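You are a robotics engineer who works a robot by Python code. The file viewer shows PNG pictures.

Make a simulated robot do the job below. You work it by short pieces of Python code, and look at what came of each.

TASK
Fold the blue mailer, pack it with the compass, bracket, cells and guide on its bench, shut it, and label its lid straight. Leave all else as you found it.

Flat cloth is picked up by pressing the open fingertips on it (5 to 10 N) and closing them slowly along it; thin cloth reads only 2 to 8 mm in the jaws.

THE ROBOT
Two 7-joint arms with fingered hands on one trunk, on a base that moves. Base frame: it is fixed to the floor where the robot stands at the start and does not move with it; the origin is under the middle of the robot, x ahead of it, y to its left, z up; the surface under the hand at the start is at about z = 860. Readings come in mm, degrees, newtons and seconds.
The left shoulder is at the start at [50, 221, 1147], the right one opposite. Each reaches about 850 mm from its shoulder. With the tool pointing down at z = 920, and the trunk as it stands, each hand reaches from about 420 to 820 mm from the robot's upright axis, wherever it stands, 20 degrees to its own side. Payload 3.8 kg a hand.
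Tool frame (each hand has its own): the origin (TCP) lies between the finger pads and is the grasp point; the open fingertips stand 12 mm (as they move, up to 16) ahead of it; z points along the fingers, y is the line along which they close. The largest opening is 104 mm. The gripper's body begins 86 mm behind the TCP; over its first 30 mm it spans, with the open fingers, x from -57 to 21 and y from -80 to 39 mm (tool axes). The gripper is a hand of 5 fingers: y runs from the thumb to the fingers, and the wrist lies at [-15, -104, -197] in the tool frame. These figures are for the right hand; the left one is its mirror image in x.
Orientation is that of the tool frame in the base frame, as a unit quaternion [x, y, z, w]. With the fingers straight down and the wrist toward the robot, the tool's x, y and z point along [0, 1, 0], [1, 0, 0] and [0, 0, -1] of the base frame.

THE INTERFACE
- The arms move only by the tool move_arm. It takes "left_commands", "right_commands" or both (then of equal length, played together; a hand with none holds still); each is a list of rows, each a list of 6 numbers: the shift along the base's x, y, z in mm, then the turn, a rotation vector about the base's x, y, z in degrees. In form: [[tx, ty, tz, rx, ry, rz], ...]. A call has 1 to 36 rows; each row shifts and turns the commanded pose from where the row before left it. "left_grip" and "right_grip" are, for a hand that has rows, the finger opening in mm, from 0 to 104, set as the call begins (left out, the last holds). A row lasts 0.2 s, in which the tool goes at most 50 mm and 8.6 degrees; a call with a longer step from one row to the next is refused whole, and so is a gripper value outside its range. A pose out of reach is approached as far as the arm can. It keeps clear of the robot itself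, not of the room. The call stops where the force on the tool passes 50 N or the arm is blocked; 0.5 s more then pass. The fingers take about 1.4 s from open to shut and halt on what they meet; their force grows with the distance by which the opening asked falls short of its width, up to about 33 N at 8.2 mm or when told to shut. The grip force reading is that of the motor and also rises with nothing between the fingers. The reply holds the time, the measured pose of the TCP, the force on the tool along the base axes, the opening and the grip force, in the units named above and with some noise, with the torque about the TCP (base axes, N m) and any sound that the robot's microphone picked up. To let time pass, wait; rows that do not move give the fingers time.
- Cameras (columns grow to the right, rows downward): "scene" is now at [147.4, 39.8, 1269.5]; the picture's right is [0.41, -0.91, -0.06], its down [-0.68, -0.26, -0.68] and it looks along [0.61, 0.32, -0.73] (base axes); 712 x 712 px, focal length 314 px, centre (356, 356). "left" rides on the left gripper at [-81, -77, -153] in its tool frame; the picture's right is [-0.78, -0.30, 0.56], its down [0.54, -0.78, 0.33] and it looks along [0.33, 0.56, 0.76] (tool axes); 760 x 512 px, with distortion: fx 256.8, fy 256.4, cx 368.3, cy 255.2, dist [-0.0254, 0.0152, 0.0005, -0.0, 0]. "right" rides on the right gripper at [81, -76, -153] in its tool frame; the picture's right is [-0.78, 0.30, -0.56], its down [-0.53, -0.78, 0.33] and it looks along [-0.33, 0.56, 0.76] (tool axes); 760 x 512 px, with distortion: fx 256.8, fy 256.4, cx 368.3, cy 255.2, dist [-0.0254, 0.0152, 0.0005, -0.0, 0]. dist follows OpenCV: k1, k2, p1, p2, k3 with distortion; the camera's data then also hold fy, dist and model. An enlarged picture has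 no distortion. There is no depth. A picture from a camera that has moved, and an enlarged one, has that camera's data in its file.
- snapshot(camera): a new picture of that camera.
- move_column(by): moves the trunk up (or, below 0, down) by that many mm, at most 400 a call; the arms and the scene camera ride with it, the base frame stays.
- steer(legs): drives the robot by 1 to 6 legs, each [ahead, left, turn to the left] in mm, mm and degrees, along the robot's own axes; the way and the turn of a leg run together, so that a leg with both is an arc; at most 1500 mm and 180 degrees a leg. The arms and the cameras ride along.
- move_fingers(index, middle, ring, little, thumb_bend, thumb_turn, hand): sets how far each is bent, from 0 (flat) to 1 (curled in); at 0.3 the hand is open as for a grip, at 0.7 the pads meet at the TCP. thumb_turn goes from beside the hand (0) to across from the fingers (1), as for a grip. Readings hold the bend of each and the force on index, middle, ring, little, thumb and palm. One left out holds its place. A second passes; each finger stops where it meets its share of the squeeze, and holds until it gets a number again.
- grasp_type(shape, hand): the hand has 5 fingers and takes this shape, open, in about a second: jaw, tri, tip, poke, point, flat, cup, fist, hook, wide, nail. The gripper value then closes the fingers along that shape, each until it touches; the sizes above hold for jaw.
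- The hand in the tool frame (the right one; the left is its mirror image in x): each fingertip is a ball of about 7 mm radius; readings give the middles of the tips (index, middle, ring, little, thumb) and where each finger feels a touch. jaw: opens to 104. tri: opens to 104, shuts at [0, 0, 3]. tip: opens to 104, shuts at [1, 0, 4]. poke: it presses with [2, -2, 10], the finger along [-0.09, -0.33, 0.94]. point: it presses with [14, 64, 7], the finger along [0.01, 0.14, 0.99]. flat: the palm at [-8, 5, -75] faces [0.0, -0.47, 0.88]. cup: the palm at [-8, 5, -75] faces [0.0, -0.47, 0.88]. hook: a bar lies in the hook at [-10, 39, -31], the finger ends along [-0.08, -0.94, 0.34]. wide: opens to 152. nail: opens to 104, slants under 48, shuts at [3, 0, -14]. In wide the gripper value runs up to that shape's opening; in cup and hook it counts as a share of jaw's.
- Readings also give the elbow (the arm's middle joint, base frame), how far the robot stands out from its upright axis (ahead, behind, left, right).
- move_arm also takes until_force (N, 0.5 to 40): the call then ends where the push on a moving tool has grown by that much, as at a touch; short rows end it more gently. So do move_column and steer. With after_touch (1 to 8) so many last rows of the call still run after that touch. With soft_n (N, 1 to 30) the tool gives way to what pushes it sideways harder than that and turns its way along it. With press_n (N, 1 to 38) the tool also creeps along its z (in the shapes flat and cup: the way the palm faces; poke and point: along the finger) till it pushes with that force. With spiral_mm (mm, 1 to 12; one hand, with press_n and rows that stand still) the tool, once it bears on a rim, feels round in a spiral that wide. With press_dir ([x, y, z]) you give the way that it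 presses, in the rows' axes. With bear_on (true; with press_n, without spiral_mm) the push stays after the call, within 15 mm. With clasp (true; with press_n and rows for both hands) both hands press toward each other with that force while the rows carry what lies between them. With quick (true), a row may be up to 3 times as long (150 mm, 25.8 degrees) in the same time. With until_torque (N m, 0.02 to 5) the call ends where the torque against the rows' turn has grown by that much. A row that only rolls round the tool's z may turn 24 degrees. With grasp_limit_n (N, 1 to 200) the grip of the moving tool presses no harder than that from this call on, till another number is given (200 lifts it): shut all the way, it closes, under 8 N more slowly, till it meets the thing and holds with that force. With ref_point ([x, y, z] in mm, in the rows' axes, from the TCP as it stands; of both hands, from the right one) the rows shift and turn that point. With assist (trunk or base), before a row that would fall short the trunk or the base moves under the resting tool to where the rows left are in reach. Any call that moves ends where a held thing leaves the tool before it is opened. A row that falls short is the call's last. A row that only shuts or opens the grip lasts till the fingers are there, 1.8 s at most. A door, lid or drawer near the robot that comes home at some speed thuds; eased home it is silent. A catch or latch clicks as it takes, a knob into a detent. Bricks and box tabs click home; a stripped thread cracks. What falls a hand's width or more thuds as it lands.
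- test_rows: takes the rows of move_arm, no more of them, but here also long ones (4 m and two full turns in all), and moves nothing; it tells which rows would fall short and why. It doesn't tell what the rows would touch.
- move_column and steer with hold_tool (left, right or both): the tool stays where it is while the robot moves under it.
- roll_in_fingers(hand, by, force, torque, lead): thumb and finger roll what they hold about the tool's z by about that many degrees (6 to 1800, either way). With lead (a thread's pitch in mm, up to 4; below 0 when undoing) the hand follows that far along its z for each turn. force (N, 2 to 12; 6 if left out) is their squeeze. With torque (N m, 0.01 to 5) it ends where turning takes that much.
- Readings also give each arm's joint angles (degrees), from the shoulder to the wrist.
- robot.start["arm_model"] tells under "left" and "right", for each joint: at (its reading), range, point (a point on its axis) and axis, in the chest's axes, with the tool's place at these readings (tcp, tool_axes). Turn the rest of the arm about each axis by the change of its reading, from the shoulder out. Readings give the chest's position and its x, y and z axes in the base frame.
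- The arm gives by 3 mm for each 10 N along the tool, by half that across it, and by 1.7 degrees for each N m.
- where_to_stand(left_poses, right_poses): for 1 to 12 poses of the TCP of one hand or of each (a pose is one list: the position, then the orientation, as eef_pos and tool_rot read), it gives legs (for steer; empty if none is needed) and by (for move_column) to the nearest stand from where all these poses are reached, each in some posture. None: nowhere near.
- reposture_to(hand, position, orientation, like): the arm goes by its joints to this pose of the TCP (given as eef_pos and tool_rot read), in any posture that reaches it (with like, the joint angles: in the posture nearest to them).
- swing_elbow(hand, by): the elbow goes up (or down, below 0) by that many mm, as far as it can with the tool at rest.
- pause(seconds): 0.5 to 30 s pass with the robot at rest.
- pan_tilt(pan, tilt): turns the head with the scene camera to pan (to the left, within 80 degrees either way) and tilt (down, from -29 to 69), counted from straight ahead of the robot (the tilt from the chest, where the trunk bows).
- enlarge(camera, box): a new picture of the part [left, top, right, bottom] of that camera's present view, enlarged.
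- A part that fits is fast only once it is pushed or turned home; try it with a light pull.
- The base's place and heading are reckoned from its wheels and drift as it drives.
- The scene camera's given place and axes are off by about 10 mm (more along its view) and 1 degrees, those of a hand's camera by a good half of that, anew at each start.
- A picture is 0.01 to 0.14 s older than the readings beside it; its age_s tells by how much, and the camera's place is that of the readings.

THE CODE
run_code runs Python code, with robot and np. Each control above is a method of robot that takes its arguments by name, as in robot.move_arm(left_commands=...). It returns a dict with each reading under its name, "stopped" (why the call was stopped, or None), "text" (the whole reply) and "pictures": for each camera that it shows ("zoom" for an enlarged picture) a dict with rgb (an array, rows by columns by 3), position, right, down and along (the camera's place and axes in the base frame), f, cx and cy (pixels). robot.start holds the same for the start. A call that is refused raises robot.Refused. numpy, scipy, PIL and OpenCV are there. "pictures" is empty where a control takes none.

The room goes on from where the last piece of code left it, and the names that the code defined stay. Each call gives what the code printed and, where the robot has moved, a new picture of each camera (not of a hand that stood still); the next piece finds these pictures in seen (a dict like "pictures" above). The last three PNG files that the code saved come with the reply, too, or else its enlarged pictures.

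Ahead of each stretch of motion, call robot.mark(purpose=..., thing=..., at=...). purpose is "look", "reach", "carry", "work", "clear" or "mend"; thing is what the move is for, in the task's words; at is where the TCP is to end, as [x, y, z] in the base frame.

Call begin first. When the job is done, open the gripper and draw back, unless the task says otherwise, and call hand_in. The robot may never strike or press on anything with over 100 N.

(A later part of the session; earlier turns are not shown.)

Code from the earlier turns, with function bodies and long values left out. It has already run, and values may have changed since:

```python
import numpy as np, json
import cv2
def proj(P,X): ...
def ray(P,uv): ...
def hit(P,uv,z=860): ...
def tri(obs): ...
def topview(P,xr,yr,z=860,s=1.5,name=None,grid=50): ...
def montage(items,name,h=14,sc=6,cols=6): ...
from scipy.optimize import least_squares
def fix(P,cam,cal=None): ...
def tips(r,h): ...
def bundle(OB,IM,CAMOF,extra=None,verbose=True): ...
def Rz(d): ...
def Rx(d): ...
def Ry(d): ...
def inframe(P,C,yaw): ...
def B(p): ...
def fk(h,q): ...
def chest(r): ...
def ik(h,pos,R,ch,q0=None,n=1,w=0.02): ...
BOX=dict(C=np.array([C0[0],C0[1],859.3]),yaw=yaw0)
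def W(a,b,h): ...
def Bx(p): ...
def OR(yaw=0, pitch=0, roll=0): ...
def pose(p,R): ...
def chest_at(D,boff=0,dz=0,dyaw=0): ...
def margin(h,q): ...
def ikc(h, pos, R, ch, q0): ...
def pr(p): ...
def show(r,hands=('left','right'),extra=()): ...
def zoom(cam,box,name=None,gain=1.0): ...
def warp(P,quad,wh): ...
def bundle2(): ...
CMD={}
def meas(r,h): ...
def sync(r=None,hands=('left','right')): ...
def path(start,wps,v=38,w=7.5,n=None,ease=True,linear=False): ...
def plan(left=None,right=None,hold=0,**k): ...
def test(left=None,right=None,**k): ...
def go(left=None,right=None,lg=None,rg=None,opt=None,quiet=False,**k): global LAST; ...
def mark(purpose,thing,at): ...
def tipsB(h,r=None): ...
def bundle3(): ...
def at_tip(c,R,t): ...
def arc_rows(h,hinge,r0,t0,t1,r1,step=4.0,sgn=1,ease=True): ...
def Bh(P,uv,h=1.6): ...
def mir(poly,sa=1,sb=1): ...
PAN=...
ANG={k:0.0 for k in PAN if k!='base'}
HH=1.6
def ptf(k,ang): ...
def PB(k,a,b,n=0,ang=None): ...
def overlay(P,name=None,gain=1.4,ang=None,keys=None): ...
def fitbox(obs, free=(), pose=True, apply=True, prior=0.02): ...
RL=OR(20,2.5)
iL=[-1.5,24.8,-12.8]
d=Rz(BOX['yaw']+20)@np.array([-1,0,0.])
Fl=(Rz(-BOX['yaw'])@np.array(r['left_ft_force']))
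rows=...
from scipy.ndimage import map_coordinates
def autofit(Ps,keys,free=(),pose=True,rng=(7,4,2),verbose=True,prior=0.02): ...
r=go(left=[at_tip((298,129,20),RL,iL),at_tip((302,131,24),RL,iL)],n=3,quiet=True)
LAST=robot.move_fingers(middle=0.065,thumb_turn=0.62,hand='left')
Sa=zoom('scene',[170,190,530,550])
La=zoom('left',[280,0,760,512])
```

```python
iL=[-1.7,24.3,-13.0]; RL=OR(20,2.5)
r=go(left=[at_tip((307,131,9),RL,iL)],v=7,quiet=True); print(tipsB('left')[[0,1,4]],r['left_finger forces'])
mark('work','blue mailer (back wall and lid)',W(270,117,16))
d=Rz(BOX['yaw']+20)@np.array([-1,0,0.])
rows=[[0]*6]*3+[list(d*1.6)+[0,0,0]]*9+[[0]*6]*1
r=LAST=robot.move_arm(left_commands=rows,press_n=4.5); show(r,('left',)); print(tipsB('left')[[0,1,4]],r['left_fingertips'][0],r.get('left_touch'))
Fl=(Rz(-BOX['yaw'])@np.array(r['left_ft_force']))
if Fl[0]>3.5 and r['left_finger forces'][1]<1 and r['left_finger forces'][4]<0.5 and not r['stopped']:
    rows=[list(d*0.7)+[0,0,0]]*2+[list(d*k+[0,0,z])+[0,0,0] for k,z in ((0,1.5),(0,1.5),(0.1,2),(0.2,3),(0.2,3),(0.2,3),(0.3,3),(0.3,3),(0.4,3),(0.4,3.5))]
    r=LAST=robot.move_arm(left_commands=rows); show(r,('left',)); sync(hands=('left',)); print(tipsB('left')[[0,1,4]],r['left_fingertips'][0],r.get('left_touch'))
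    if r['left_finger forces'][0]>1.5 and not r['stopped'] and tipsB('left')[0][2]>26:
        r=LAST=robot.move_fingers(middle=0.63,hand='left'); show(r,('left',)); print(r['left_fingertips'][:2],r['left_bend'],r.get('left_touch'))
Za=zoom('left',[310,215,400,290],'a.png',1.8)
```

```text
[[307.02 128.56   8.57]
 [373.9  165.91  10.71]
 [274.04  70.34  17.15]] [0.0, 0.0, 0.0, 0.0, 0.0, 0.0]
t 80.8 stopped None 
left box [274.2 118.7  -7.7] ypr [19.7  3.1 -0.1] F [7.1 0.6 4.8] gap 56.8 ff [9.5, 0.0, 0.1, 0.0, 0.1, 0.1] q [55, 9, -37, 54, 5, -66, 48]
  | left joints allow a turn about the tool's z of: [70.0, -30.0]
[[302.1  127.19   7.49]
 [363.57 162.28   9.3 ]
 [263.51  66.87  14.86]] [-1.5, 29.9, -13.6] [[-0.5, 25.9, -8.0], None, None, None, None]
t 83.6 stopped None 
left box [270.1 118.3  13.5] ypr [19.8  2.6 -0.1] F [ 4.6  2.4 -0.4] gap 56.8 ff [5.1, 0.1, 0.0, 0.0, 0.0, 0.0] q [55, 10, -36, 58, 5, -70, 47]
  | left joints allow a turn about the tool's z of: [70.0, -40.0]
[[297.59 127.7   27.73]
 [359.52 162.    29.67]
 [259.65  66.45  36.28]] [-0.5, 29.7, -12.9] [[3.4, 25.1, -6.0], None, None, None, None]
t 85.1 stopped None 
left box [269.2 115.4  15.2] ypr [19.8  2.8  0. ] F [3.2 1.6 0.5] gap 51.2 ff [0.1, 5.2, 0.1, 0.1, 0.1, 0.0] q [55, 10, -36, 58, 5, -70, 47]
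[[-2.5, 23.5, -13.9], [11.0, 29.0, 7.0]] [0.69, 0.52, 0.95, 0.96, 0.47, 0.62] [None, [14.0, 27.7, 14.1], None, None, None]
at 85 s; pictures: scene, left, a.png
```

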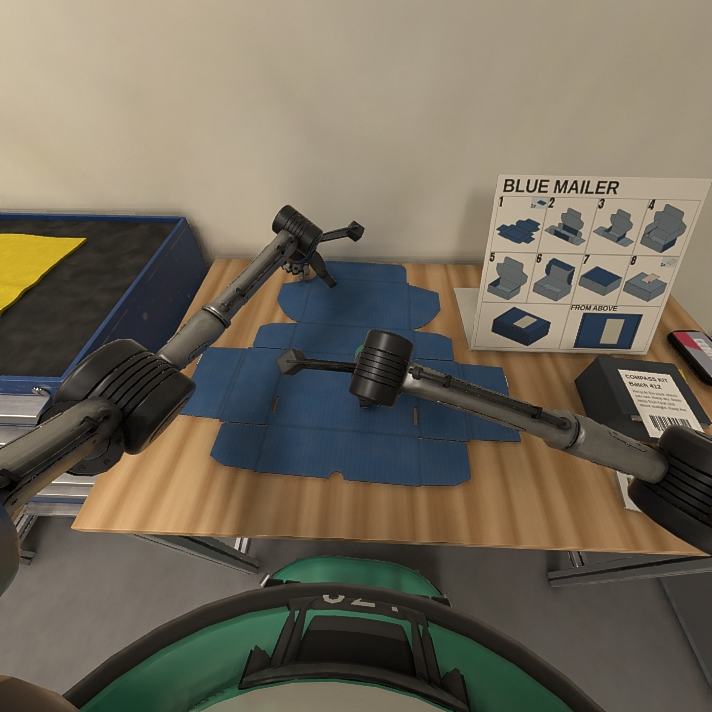

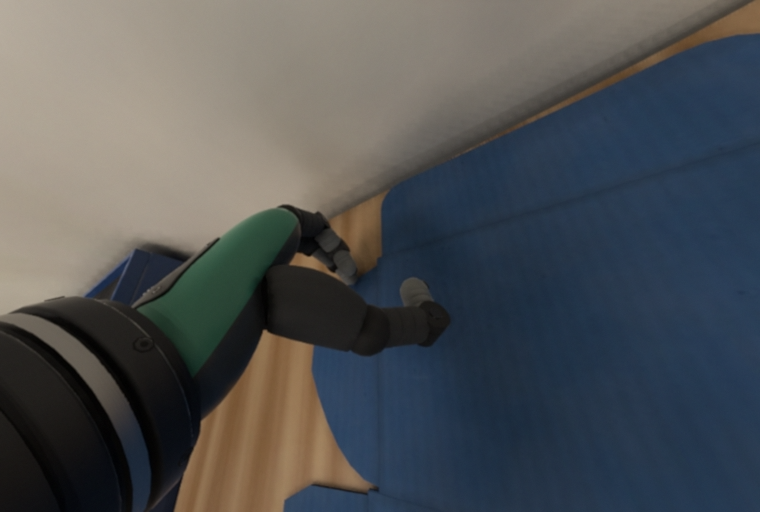

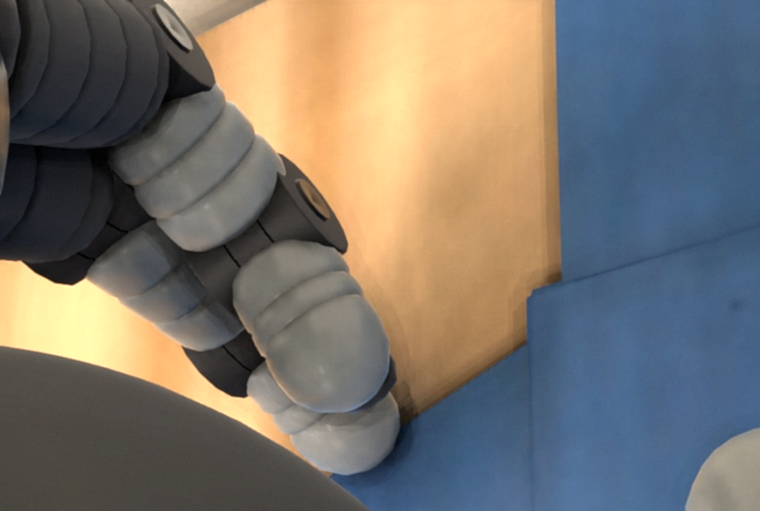

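```python
mark('clear','blue mailer',W(285,122,90))
sync()
pL=CMD['left'][0]
r=go(left=[(pL+Rz(BOX['yaw']+20)@np.array([15,0,4.]),RL),(pL+Rz(BOX['yaw']+20)@np.array([16,0,75.]),RL)],v=25,quiet=True)
LAST=robot.grasp_type(shape='hook',hand='left'); show(LAST); print(LAST['left_fingertips'],LAST['left_bend'],LAST['right_fingertips'],LAST.get('right_touch'))
Sa=zoom('scene',[60,190,560,600]); autofit([Sa],list(PAN)); overlay(Sa,'a.png')
La=zoom('left',[250,150,480,400],'b.png',1.6)
```

```text
t 88.0 stopped None 
left box [284.1 122.7  88.1] ypr [20.3  2.3 -0.3] F [-0.   0.9 -0.9] gap 40.3 ff [0.0, 0.0, 0.0, 0.0, 0.1, 0.1] q [62, 9, -33, 58, 8, -76, 43]
right box [-17.8 -36.1  16.6] ypr [-0.7 -3.   0.6] F [-1.7 -2.8 17. ] gap 18.5 ff [17.6, 0.0, 0.0, 0.0, 0.1, 0.0] q [50, 26, -73, 118, 19, -95, 76]
[[-8.0, 34.9, -15.1], [9.8, 39.6, -8.0], [28.2, 32.7, -15.4], [47.4, 23.3, -29.4], [-49.1, 50.4, -42.5]] [0.57, 0.49, 0.56, 0.63, 0.35, 0.13] [[6.1, 16.3, 5.0], [-11.0, 16.0, 4.9], [-27.3, 16.8, 0.3], [-42.5, 19.1, -11.7], [-0.2, -17.7, 3.0]] [[10.0, 17.5, 13.0], None, None, None, None]
shift [-2.2 -0.4] dyaw 0.24 {} n [294] med 0.63
at 88 s; pictures: scene, left, a.png, b.png
```

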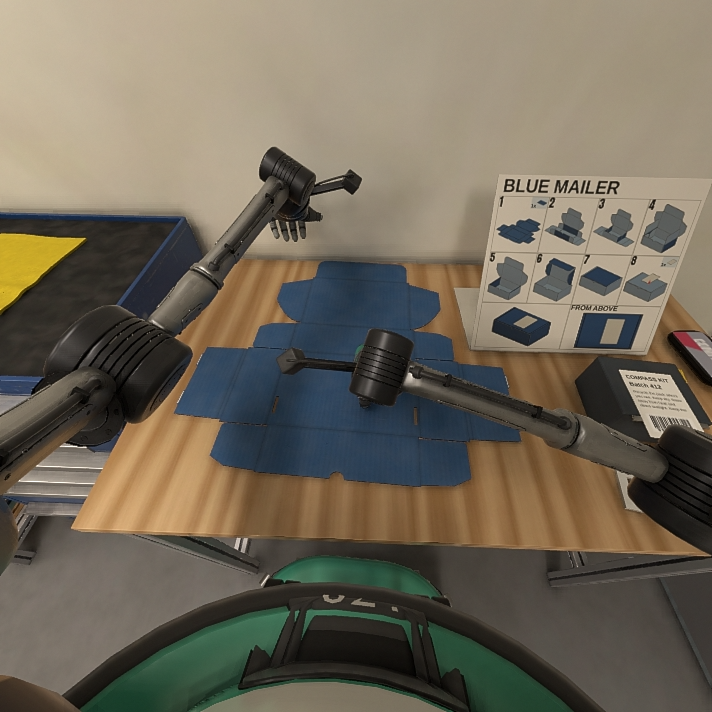

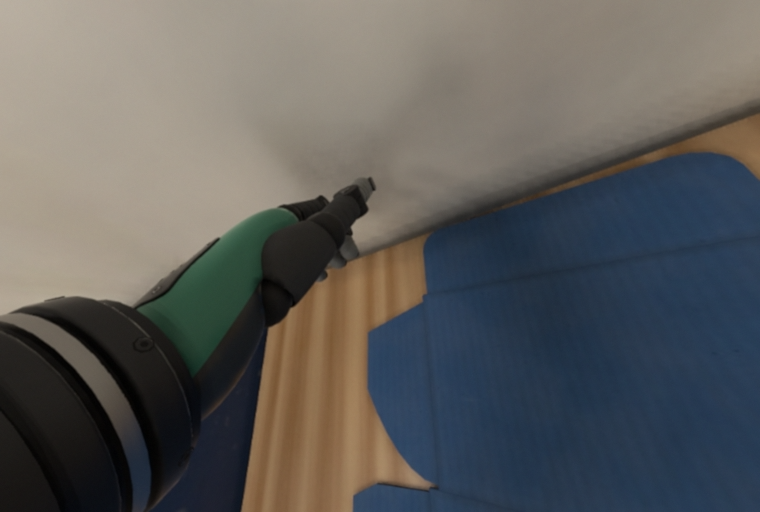

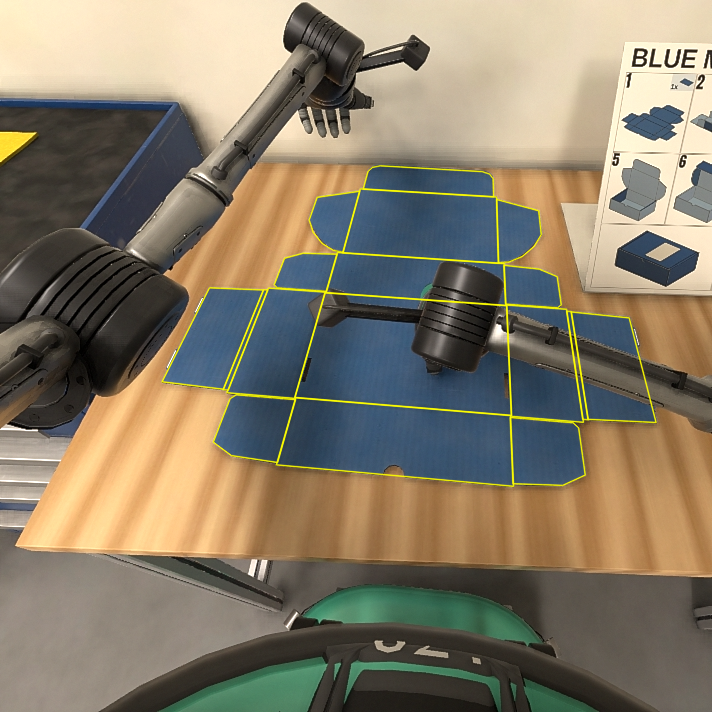

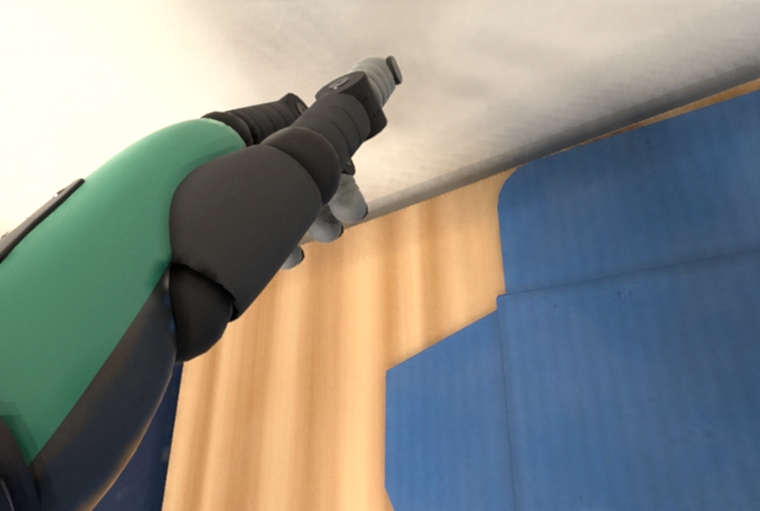

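```python
Se=zoom('scene',[60,440,200,580],'b.png',1.3)
print(Bh(Sa,(17,545),0),Bh(Sa,(360,558),0),Bh(Sa,(705,573),0))
sync()
pR,RR=CMD['right']; b0=Bx(pR); print(b0)
mark('carry','blue mailer (slide it to the bench edge)',W(b0[0]-25,b0[1],b0[2]))
r=go(right=[(W(b0[0]-3,b0[1],b0[2]),OR(0,-3,5)),(W(b0[0]-25,b0[1],b0[2]),OR(0,-3,5))],v=7,w=3,opt=dict(press_n=9,bear_on=True))
Sa=zoom('scene',[60,190,560,600]); autofit([Sa],list(PAN),rng=(28,12,4,2)); overlay(Sa,'a.png')
```

```text
[-249.7  344.2    0. ] [-232.5   21.8    0. ] [-217.  -294.9    0. ]
[-15.8  -35.59  16.6 ]
t 89.8 stopped None 
left box [288.1 122.1  87.3] ypr [20.   2.3 -0.3] F [0.  0.6 0.1] gap 40.0 ff [0.0, 0.1, 0.0, 0.1, 0.1, 0.1] q [62, 9, -33, 58, 8, -77, 43]
right box [-39.3 -35.3  16.3] ypr [-0.2 -3.7  4.4] F [ 3.1 -0.7  6.3] gap 21.8 ff [0.1, 6.2, 0.0, 0.0, 0.1, 0.0] q [47, 30, -72, 123, 18, -94, 78]
  | right joints allow a turn about the tool's z of: [30.0, -250.0]
shift [ 0.1 -0.2] dyaw 0.03 {} n [284] med 0.67
at 90 s; pictures: scene, right, b.png, a.png
```

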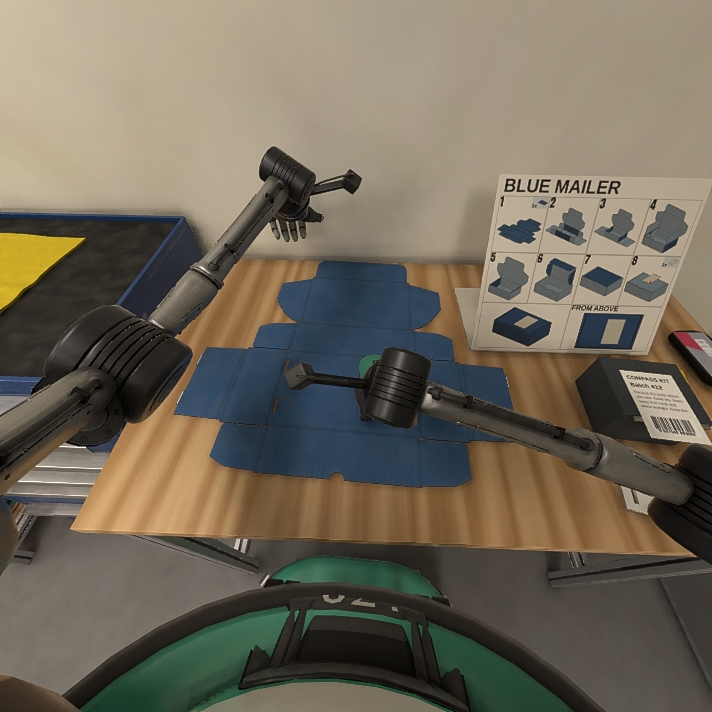

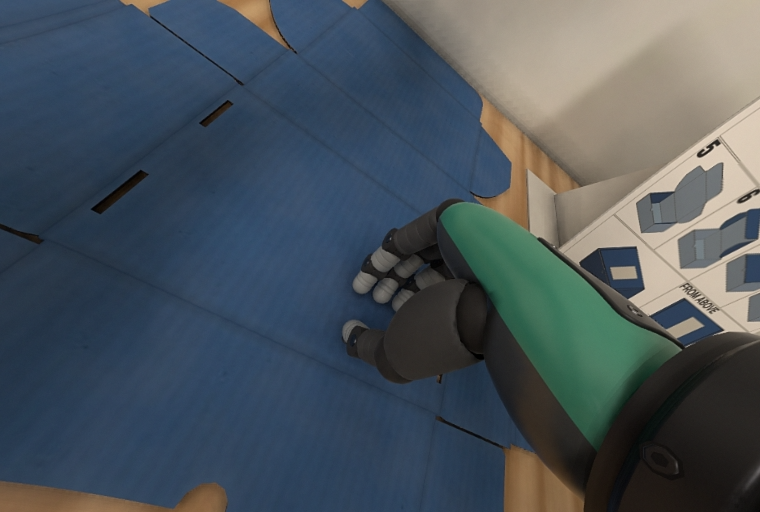

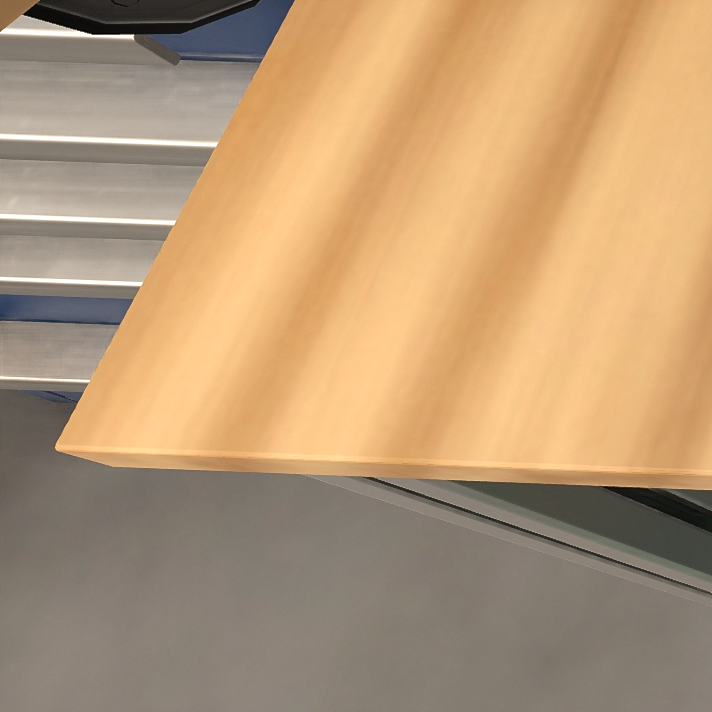

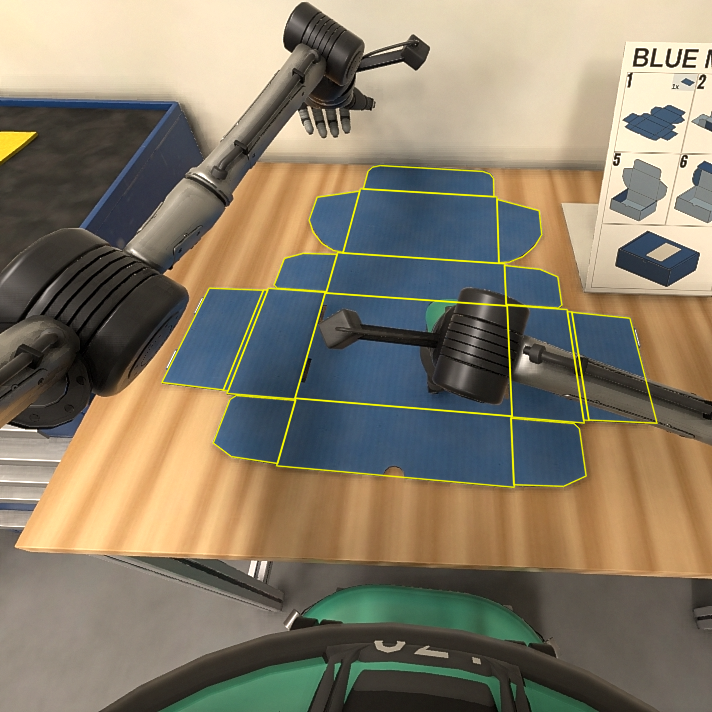

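```python
sync()
mark('mend','blue mailer (slide it to the bench edge)',W(-52,8,18))
r=go(right=[(W(-44,-25,32),OR(0,-5,3)),(W(-52,8,38),OR(0,-11,1))],v=22,w=4,quiet=True)
LAST=robot.move_fingers(index=0.13,middle=0.13,ring=0.13,hand='right'); print(LAST['right_fingertips'],LAST['right_bend'])
LAST=robot.pause(seconds=0.5); print(LAST['right_fingertips'],LAST['right_bend']); print(tipsB('right'))
Ra=zoom('right',[250,150,520,400],'a.png',1.6)
```

```text
[[8.3, 77.3, -6.9], [-11.0, 78.4, -0.6], [-30.0, 77.9, -7.7], [-42.0, 19.6, -12.0], [-0.2, -17.7, 3.0]] [0.17, 0.19, 0.18, 0.62, 0.5, 1.0]
[[8.4, 81.1, -9.0], [-11.2, 87.9, -4.6], [-30.4, 83.0, -11.4], [-42.0, 19.6, -12.0], [-0.2, -17.7, 3.0]] [0.13, 0.13, 0.13, 0.62, 0.62, 1.0]
[[ 26.7   14.66  26.35]
 [ 32.42  -4.88  20.42]
 [ 28.84 -24.17  27.75]
 [-33.28 -35.66  40.52]
 [-72.58   6.44  33.7 ]]
at 93 s; pictures: scene, right, a.png
```

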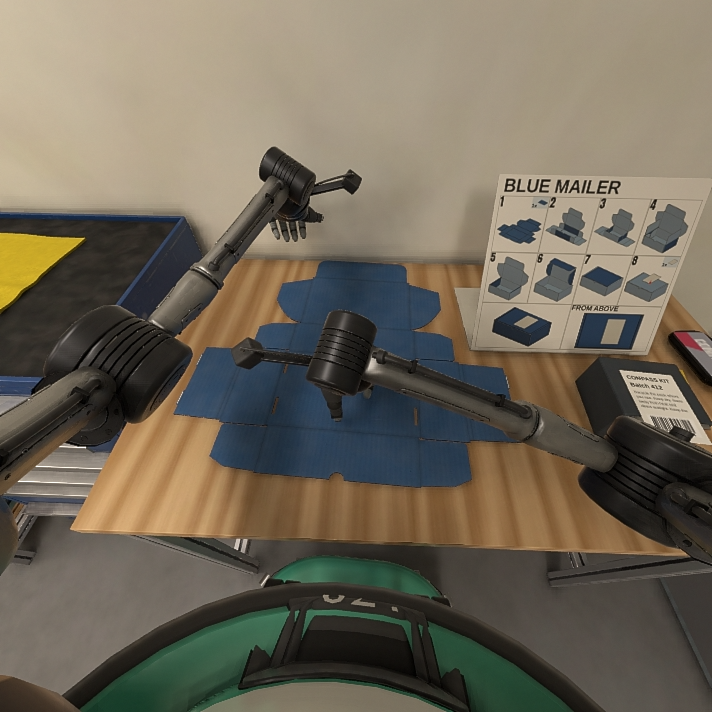

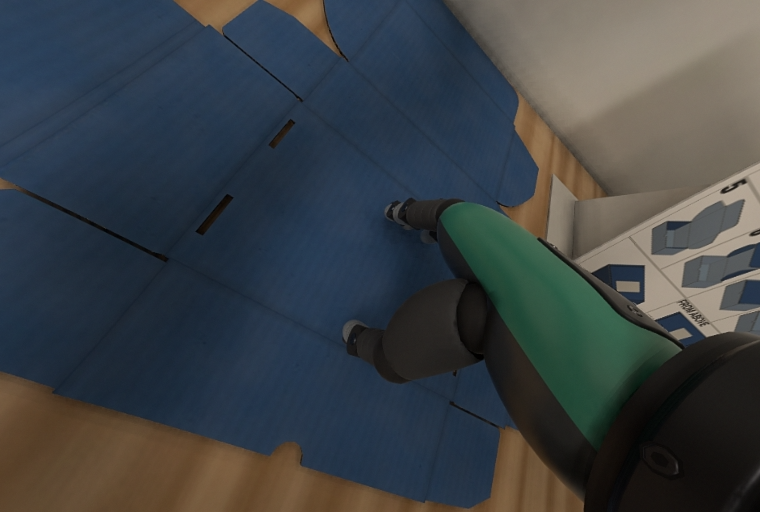

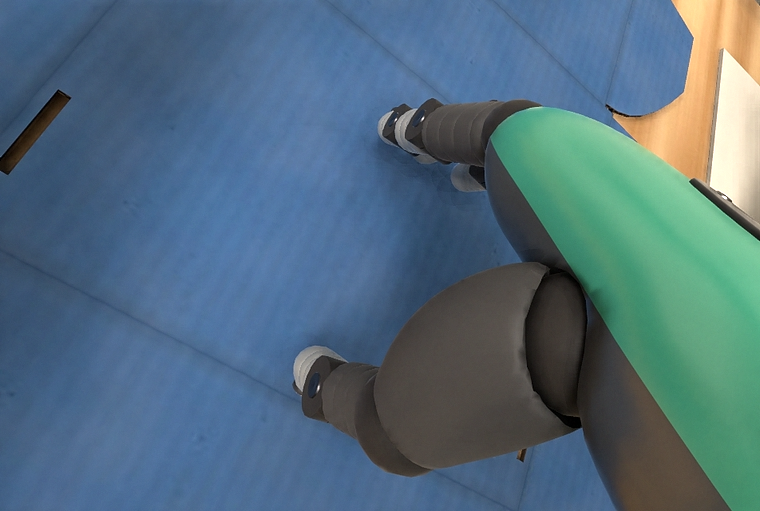

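```python
LAST=robot.move_fingers(middle=0.075,hand='right')
mark('carry','blue mailer (slide it to the bench edge)',W(-70,8,23))
r=go(right=[(W(-50,8,26),OR(0,-14,1))],v=8,hold=3,opt=dict(press_n=8,bear_on=True)); print(tipsB('right'),r.get('right_touch'),r['right_fingertips'])
b0=Bx(CMD['right'][0])
r=go(right=[(W(b0[0]-20,b0[1],b0[2]),CMD['right'][1])],v=7,opt=dict(press_n=8,bear_on=True,press_dir=[0,0,-1]))
Sa=zoom('scene',[60,190,560,600]); autofit([Sa],list(PAN),rng=(24,12,4,2)); print(tipsB('right'))
```

```text
t 95.2 stopped None 
left box [287.2 121.4  88.7] ypr [19.9  2.2 -0.2] F [-0.5 -0.9  0.5] gap 40.0 ff [0.1, 0.0, 0.0, 0.1, 0.0, 0.0] q [62, 9, -33, 58, 8, -76, 43]
right box [-53.5   6.7  18.8] ypr [ -0.3 -12.8   0.9] F [-3.  -2.7 11.3] gap 86.9 ff [0.0, 11.1, 0.0, 0.0, 0.0, 0.1] q [49, 17, -70, 114, 26, -102, 76]
  | right joints allow a turn about the tool's z of: [100.0, -230.0]
[[ 29.98  15.35  11.16]
 [ 43.5   -4.4    7.02]
 [ 29.66 -24.25  11.06]
 [-31.78 -35.57  26.15]
 [-71.47   6.67  19.79]] [None, [-11.1, 99.1, -6.3], None, None, None] [[9.2, 83.1, -10.9], [-10.5, 97.3, -10.2], [-30.4, 83.0, -11.4], [-42.0, 19.8, -12.7], [-0.2, -17.7, 3.0]]
t 96.6 stopped None 
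left box [288.3 122.6  88.3] ypr [20.   2.2 -0.4] F [0.2 1.  0.7] gap 40.0 ff [0.1, 0.0, 0.0, 0.0, 0.0, 0.1] q [62, 9, -33, 58, 8, -76, 43]
right box [-71.5   6.   18.9] ypr [  0.2 -12.7   1. ] F [3.9 0.5 9.4] gap 80.7 ff [2.0, 6.3, 0.6, 0.0, 0.0, 0.0] q [48, 18, -72, 117, 25, -104, 77]
  | right joints allow a turn about the tool's z of: [90.0, -240.0]
shift [-4.   0.5] dyaw -0.05 {} n [288] med 0.59
[[  8.92  13.96   9.26]
 [ 32.06  -7.02   8.68]
 [ 13.58 -25.15   9.57]
 [-45.35 -36.69  26.17]
 [-85.42   5.2   19.87]]
at 97 s; pictures: scene, right, 161_zoom.png
```

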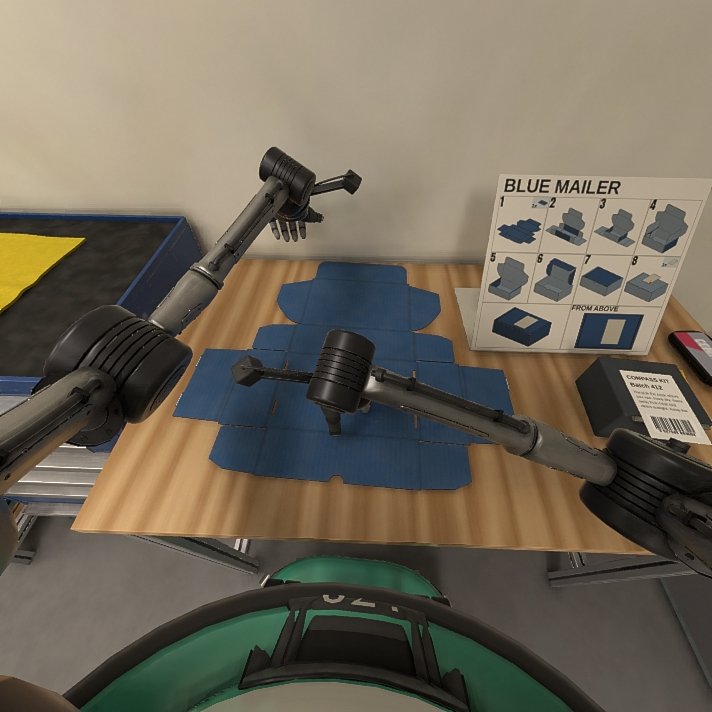

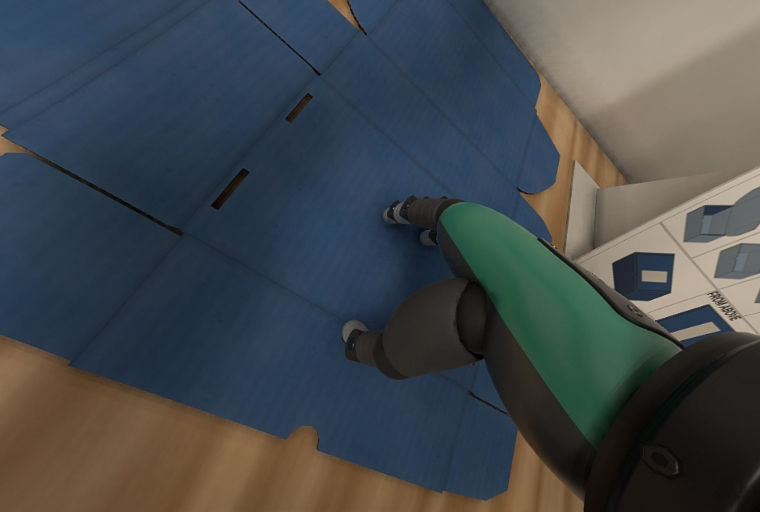

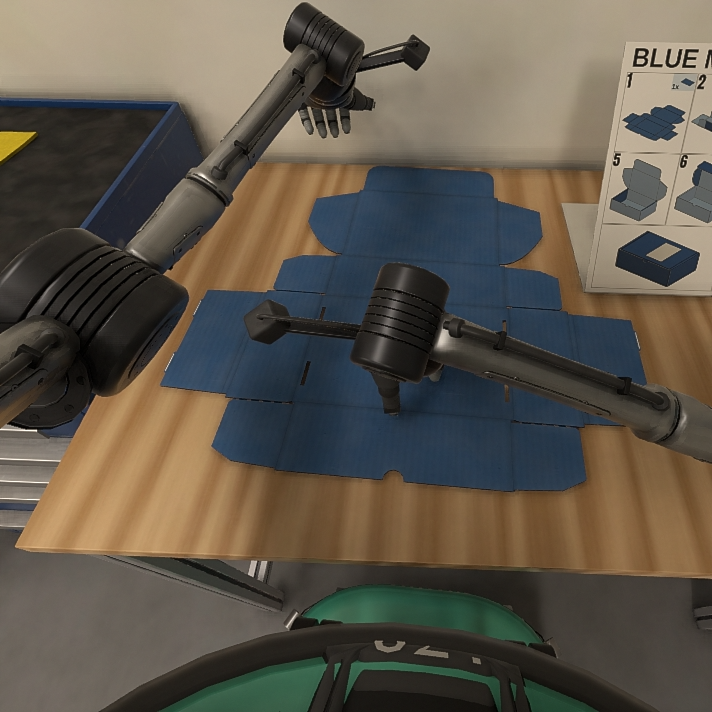

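```python
sync()
mR=[-10.5,96.5,-10.0]; mL=LAST['left_fingertips'][1]; RR=OR(0,-15,0); RL=OR(18,0)
mark('reach','blue mailer (slide it to the bench edge)',at_tip((85,-238,8),RR,mR)[0])
rw=[at_tip((38,-25,32),RR,mR),at_tip((72,-215,36),RR,mR),at_tip((85,-238,14),RR,mR)]
lw=[at_tip((305,144,40),RL,mL),at_tip((304,143,14),RL,mL)]
test(left=lw,right=rw)
r=go(left=lw,right=rw); print(tipsB('left'),tipsB('right'))
Ra=zoom('right',[300,130,560,330],'a.png',1.5);La=zoom('left',[280,190,450,330],'b.png',1.6)
```

```text
every row is in reach
left fingertips at the last pose, as now bent (base frame): [[962.0, 303.0, 879.0], [964.0, 321.0, 873.0], [957.0, 338.0, 877.0], [947.0, 356.0, 892.0], [979.0, 263.0, 903.0]]
right fingertips at the last pose, as now bent (base frame): [[642.0, 31.0, 869.0], [659.0, 6.0, 868.0], [636.0, -8.0, 870.0], [577.0, -4.0, 891.0], [549.0, 47.0, 887.0]]
t 98.8 stopped None 
left box [269.3 120.4   0.8] ypr [18.1  0.   0.3] F [-0.8  0.1  0.7] gap 40.0 ff [0.0, 0.0, 0.0, 0.0, 0.1, 0.1] q [54, 10, -34, 57, 7, -70, 43]
right box [ -12.9 -223.8   23.6] ypr [ -0.1 -16.4   0.1] F [ 0.3  0.5 -0.3] gap 85.7 ff [0.0, 0.2, 0.1, 0.1, 0.1, 0.0] q [39, 56, -49, 124, 45, -86, 55]
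  | left joints allow a turn about the tool's z of: [70.0, -40.0]
  | right joints allow a turn about the tool's z of: [120.0, -210.0]
[[302.48 123.17  17.46]
 [301.38 142.31  12.47]
 [289.6  156.74  15.57]
 [276.56 171.54  30.67]
 [330.06  88.39  41.43]] [[  68.53 -214.7    10.26]
 [  83.34 -234.51    6.81]
 [  68.88 -254.     10.53]
 [   8.54 -265.54   29.42]
 [ -30.76 -223.98   25.72]]
at 99 s; pictures: scene, right, left, a.png, b.png
```

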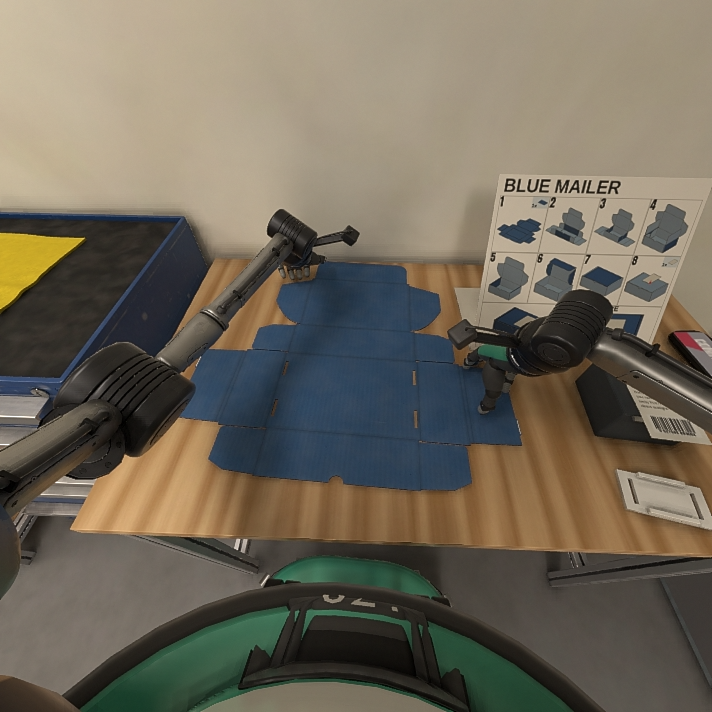

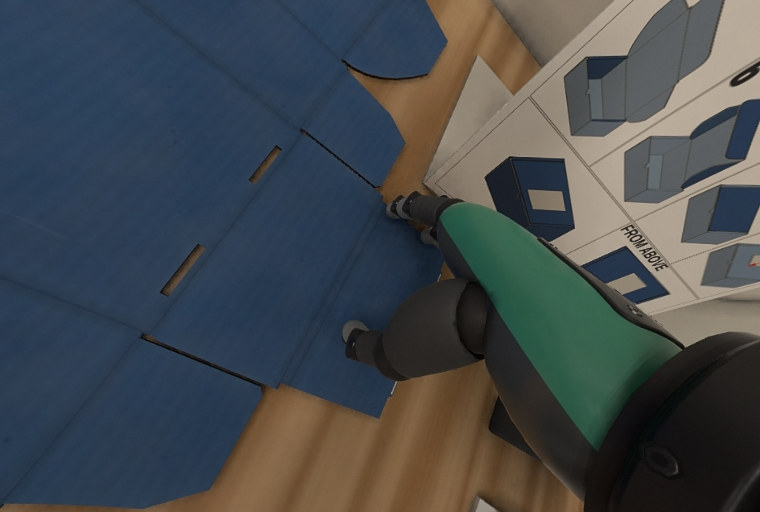

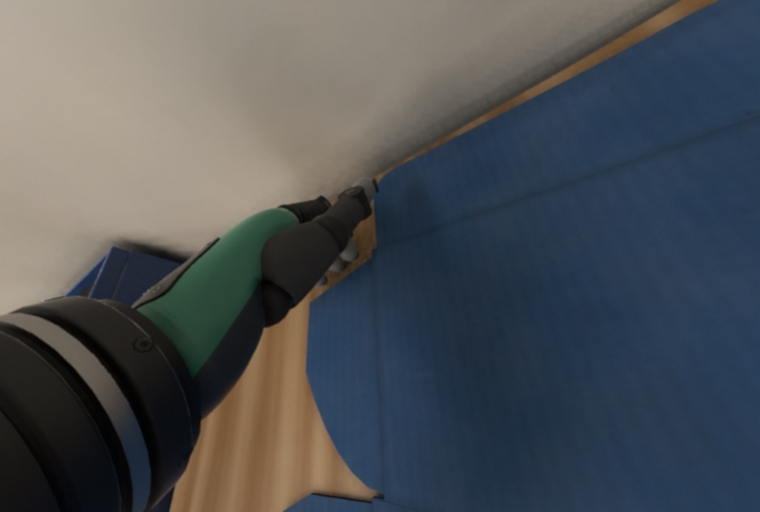

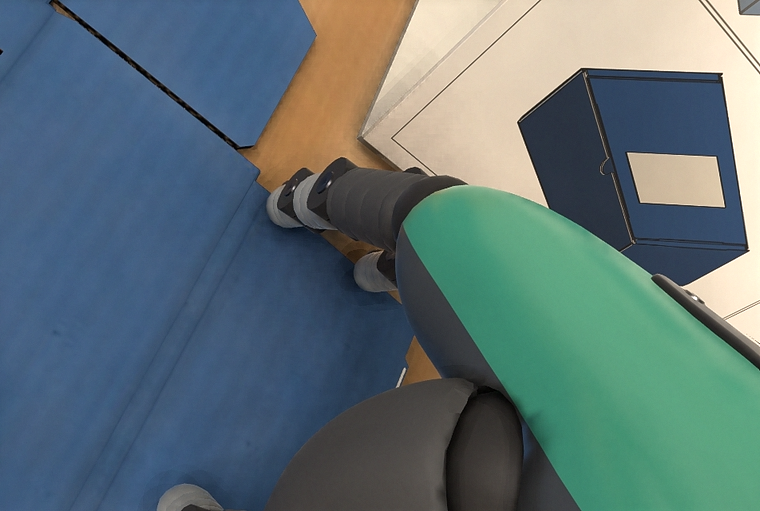

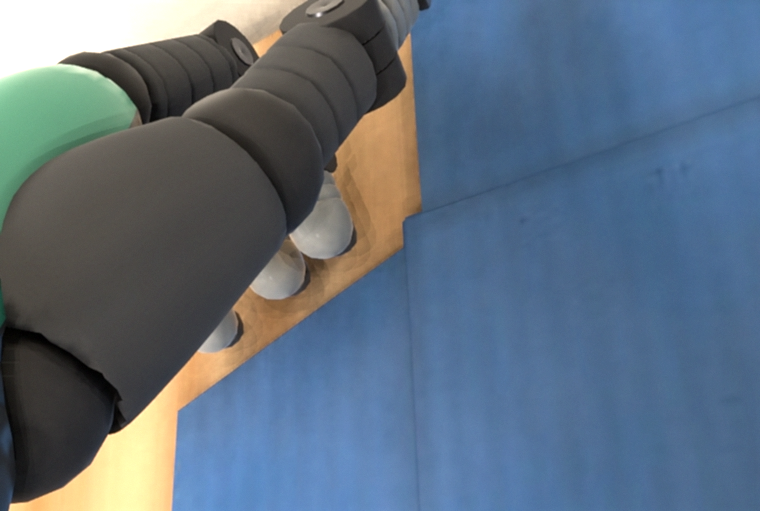

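```python
r=LAST=robot.move_arm(left_commands=[[0]*6]*5,right_commands=[[0]*6]*5,press_n=3,press_dir=[0,0,-1],bear_on=True); show(r); print(tipsB('left')[1],tipsB('right')[:3])
mark('carry','blue mailer (slide it to the bench edge)',np.array(r['right_eef_pos'])+Rz(BOX['yaw'])@np.array([-175,0,0]))
if min(r['left_finger forces'][1],r['right_finger forces'][1])>1.2:
    r=LAST=robot.steer(legs=[[-186,-21,2.9]]); show(r,extra=('robot x',)); sync(); print(tipsB('left')[1],tipsB('right')[:3])
```

```text
t 100.3 stopped None 
left box [271.  121.1  -3.9] ypr [18.2  0.   0.3] F [ 0.3 -0.4  1.7] gap 40.0 ff [0.0, 1.2, 0.0, 0.0, 0.0, 0.0] q [54, 10, -34, 56, 6, -69, 43]
right box [ -12.8 -224.2   22.5] ypr [ -0.1 -15.9  -0.1] F [-0.5 -0.2  4.2] gap 84.1 ff [0.9, 3.4, 0.1, 0.0, 0.0, 0.0] q [39, 56, -49, 124, 44, -85, 55]
  | left joints allow a turn about the tool's z of: [70.0, -40.0]
  | right joints allow a turn about the tool's z of: [120.0, -210.0]
[303.04 142.99   7.77] [[  66.28 -216.08    8.5 ]
 [  83.34 -235.12    5.41]
 [  69.32 -254.19   10.03]]
at 100 s; pictures: scene, left
```

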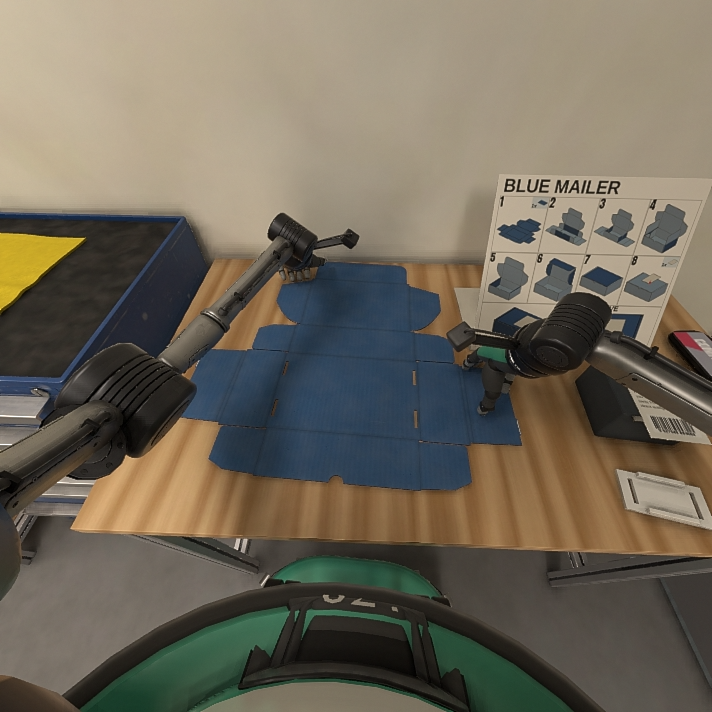

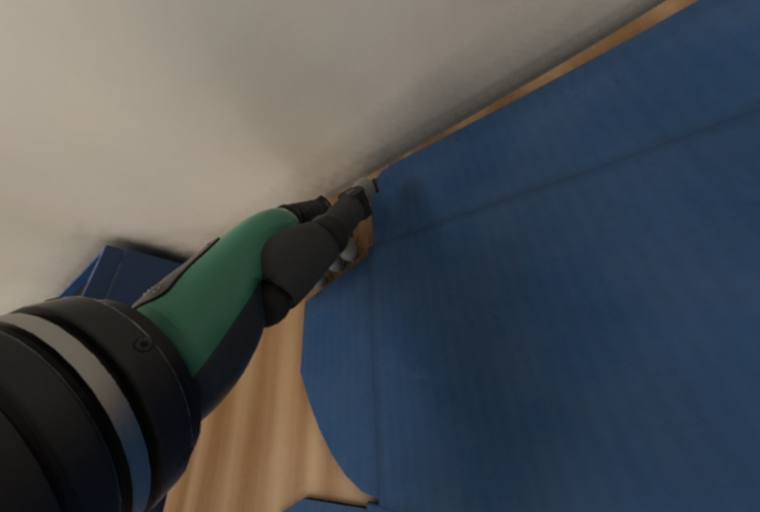

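```python
r=LAST=robot.move_arm(left_commands=[[0]*6]*3,right_commands=[[0]*6]*3,press_n=5,press_dir=[0,0,-1],bear_on=True); show(r)
if min(r['left_finger forces'][1],r['right_finger forces'][1])>2:
    r=LAST=robot.steer(legs=[[-186,-21,2.9]],until_force=20); show(r,extra=('robot x',)); sync(); print(tipsB('left')[1],tipsB('right')[:3])
```

```text
t 101.5 stopped None 
left box [272.  119.5  -3.4] ypr [18.   0.6  0.2] F [ 0.5 -0.5  4.1] gap 40.0 ff [0.1, 5.1, 0.1, 0.0, 0.1, 0.0] q [54, 10, -34, 56, 6, -68, 44]
right box [ -14.2 -224.9   21.7] ypr [ -0.2 -15.6  -0.1] F [ 0.9 -0.1  4.1] gap 85.0 ff [1.2, 2.8, 0.7, 0.0, 0.0, 0.1] q [38, 56, -50, 124, 44, -85, 55]
  | left joints allow a turn about the tool's z of: [70.0, -40.0]
  | right joints allow a turn about the tool's z of: [120.0, -210.0]
t 106.3 stopped None 
left box [ 85.9 133.6  -4.1] ypr [21.   0.3  0.3] F [-0.7  1.5  4.3] gap 40.0 ff [0.1, 4.7, 0.1, 0.0, 0.1, 0.0] q [54, 10, -34, 56, 6, -68, 44]
right box [-180.8 -228.3   20.3] ypr [  2.6 -16.1  -0.3] F [ 1.3 -0.4  3.3] gap 89.0 ff [0.6, 2.4, 1.1, 0.0, 0.0, 0.0] q [39, 56, -50, 124, 44, -86, 55]
  | robot x, y, heading: [48.8, 342.8, -11.9]
[116.46 155.53   7.37] [[ -97.1  -215.54    8.29]
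 [ -82.24 -233.48    4.23]
 [ -98.06 -254.73    8.85]]
at 106 s; pictures: scene, right, left
```

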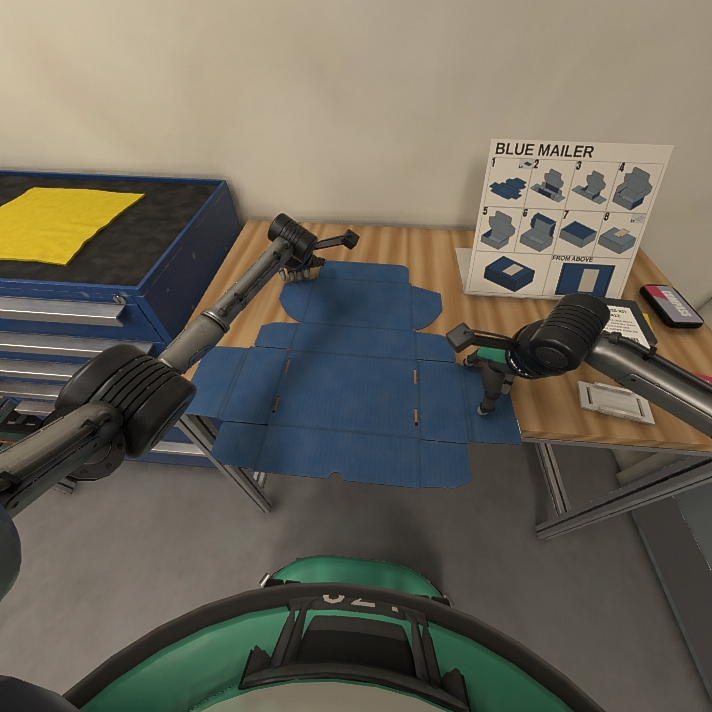

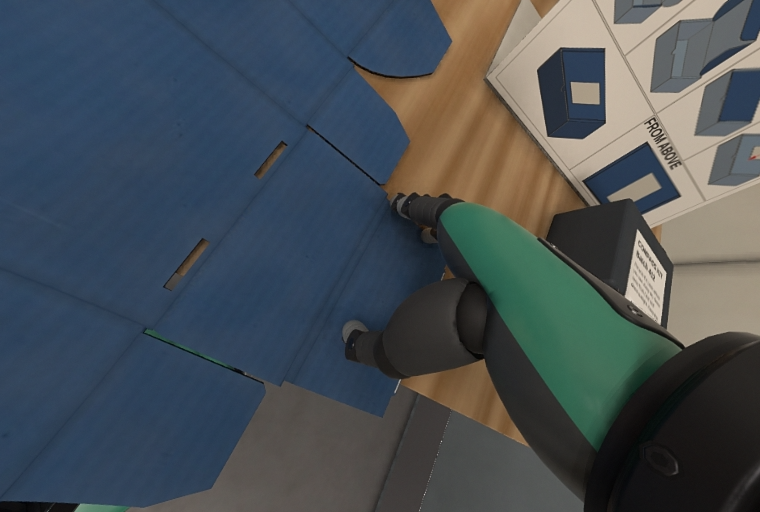

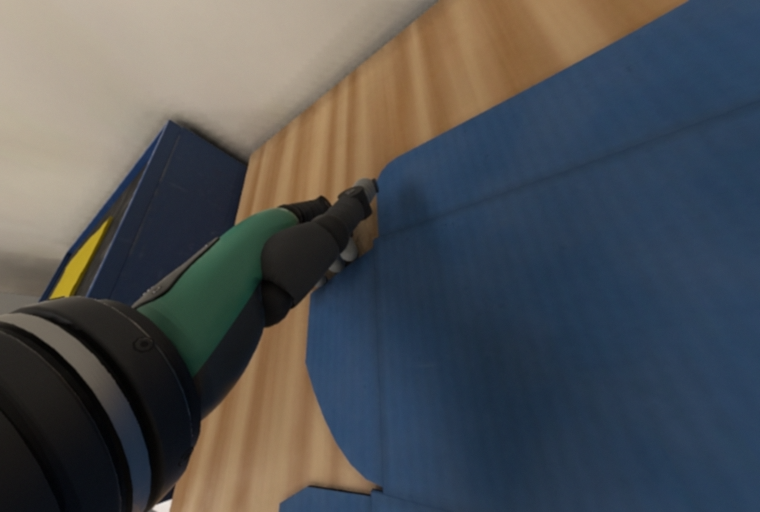

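```python
BOX['C']=W(-172,3,0); BOX['yaw']+=2.9
Sa=zoom('scene',[170,190,560,560]); Ra=zoom('right',[0,0,760,512]); La=zoom('left',[280,0,760,512])
autofit([Sa,Ra,La],[k for k in PAN if k not in('front','eFL','eFR')],rng=(14,7,3,2)); overlay(Sa,'a.png')
Sb=zoom('scene',[490,400,600,480],'b.png',1.3); Sc=zoom('scene',[150,370,260,480],'c.png',1.5)
show(LAST); print(tipsB('left')[1],tipsB('right')[:3])
```

```text
shift [-1.  -7.5] dyaw -0.5 {} n [191, 56, 54] med 0.92
t 106.3 stopped None 
left box [264.  127.2  -4.1] ypr [18.6  0.3  0.3] F [-0.6  1.5  4.3] gap 40.0 ff [0.1, 4.7, 0.1, 0.0, 0.1, 0.0] q [54, 10, -34, 56, 6, -68, 44]
right box [ -17.5 -223.2   20.3] ypr [  0.2 -16.1  -0.3] F [ 1.3 -0.4  3.3] gap 89.0 ff [0.6, 2.4, 1.1, 0.0, 0.0, 0.0] q [39, 56, -50, 124, 44, -86, 55]
[295.52 147.87   7.37] [[  66.64 -213.96    8.29]
 [  80.74 -232.5     4.23]
 [  64.05 -253.07    8.85]]
at 106 s; pictures: a.png, b.png, c.png
```

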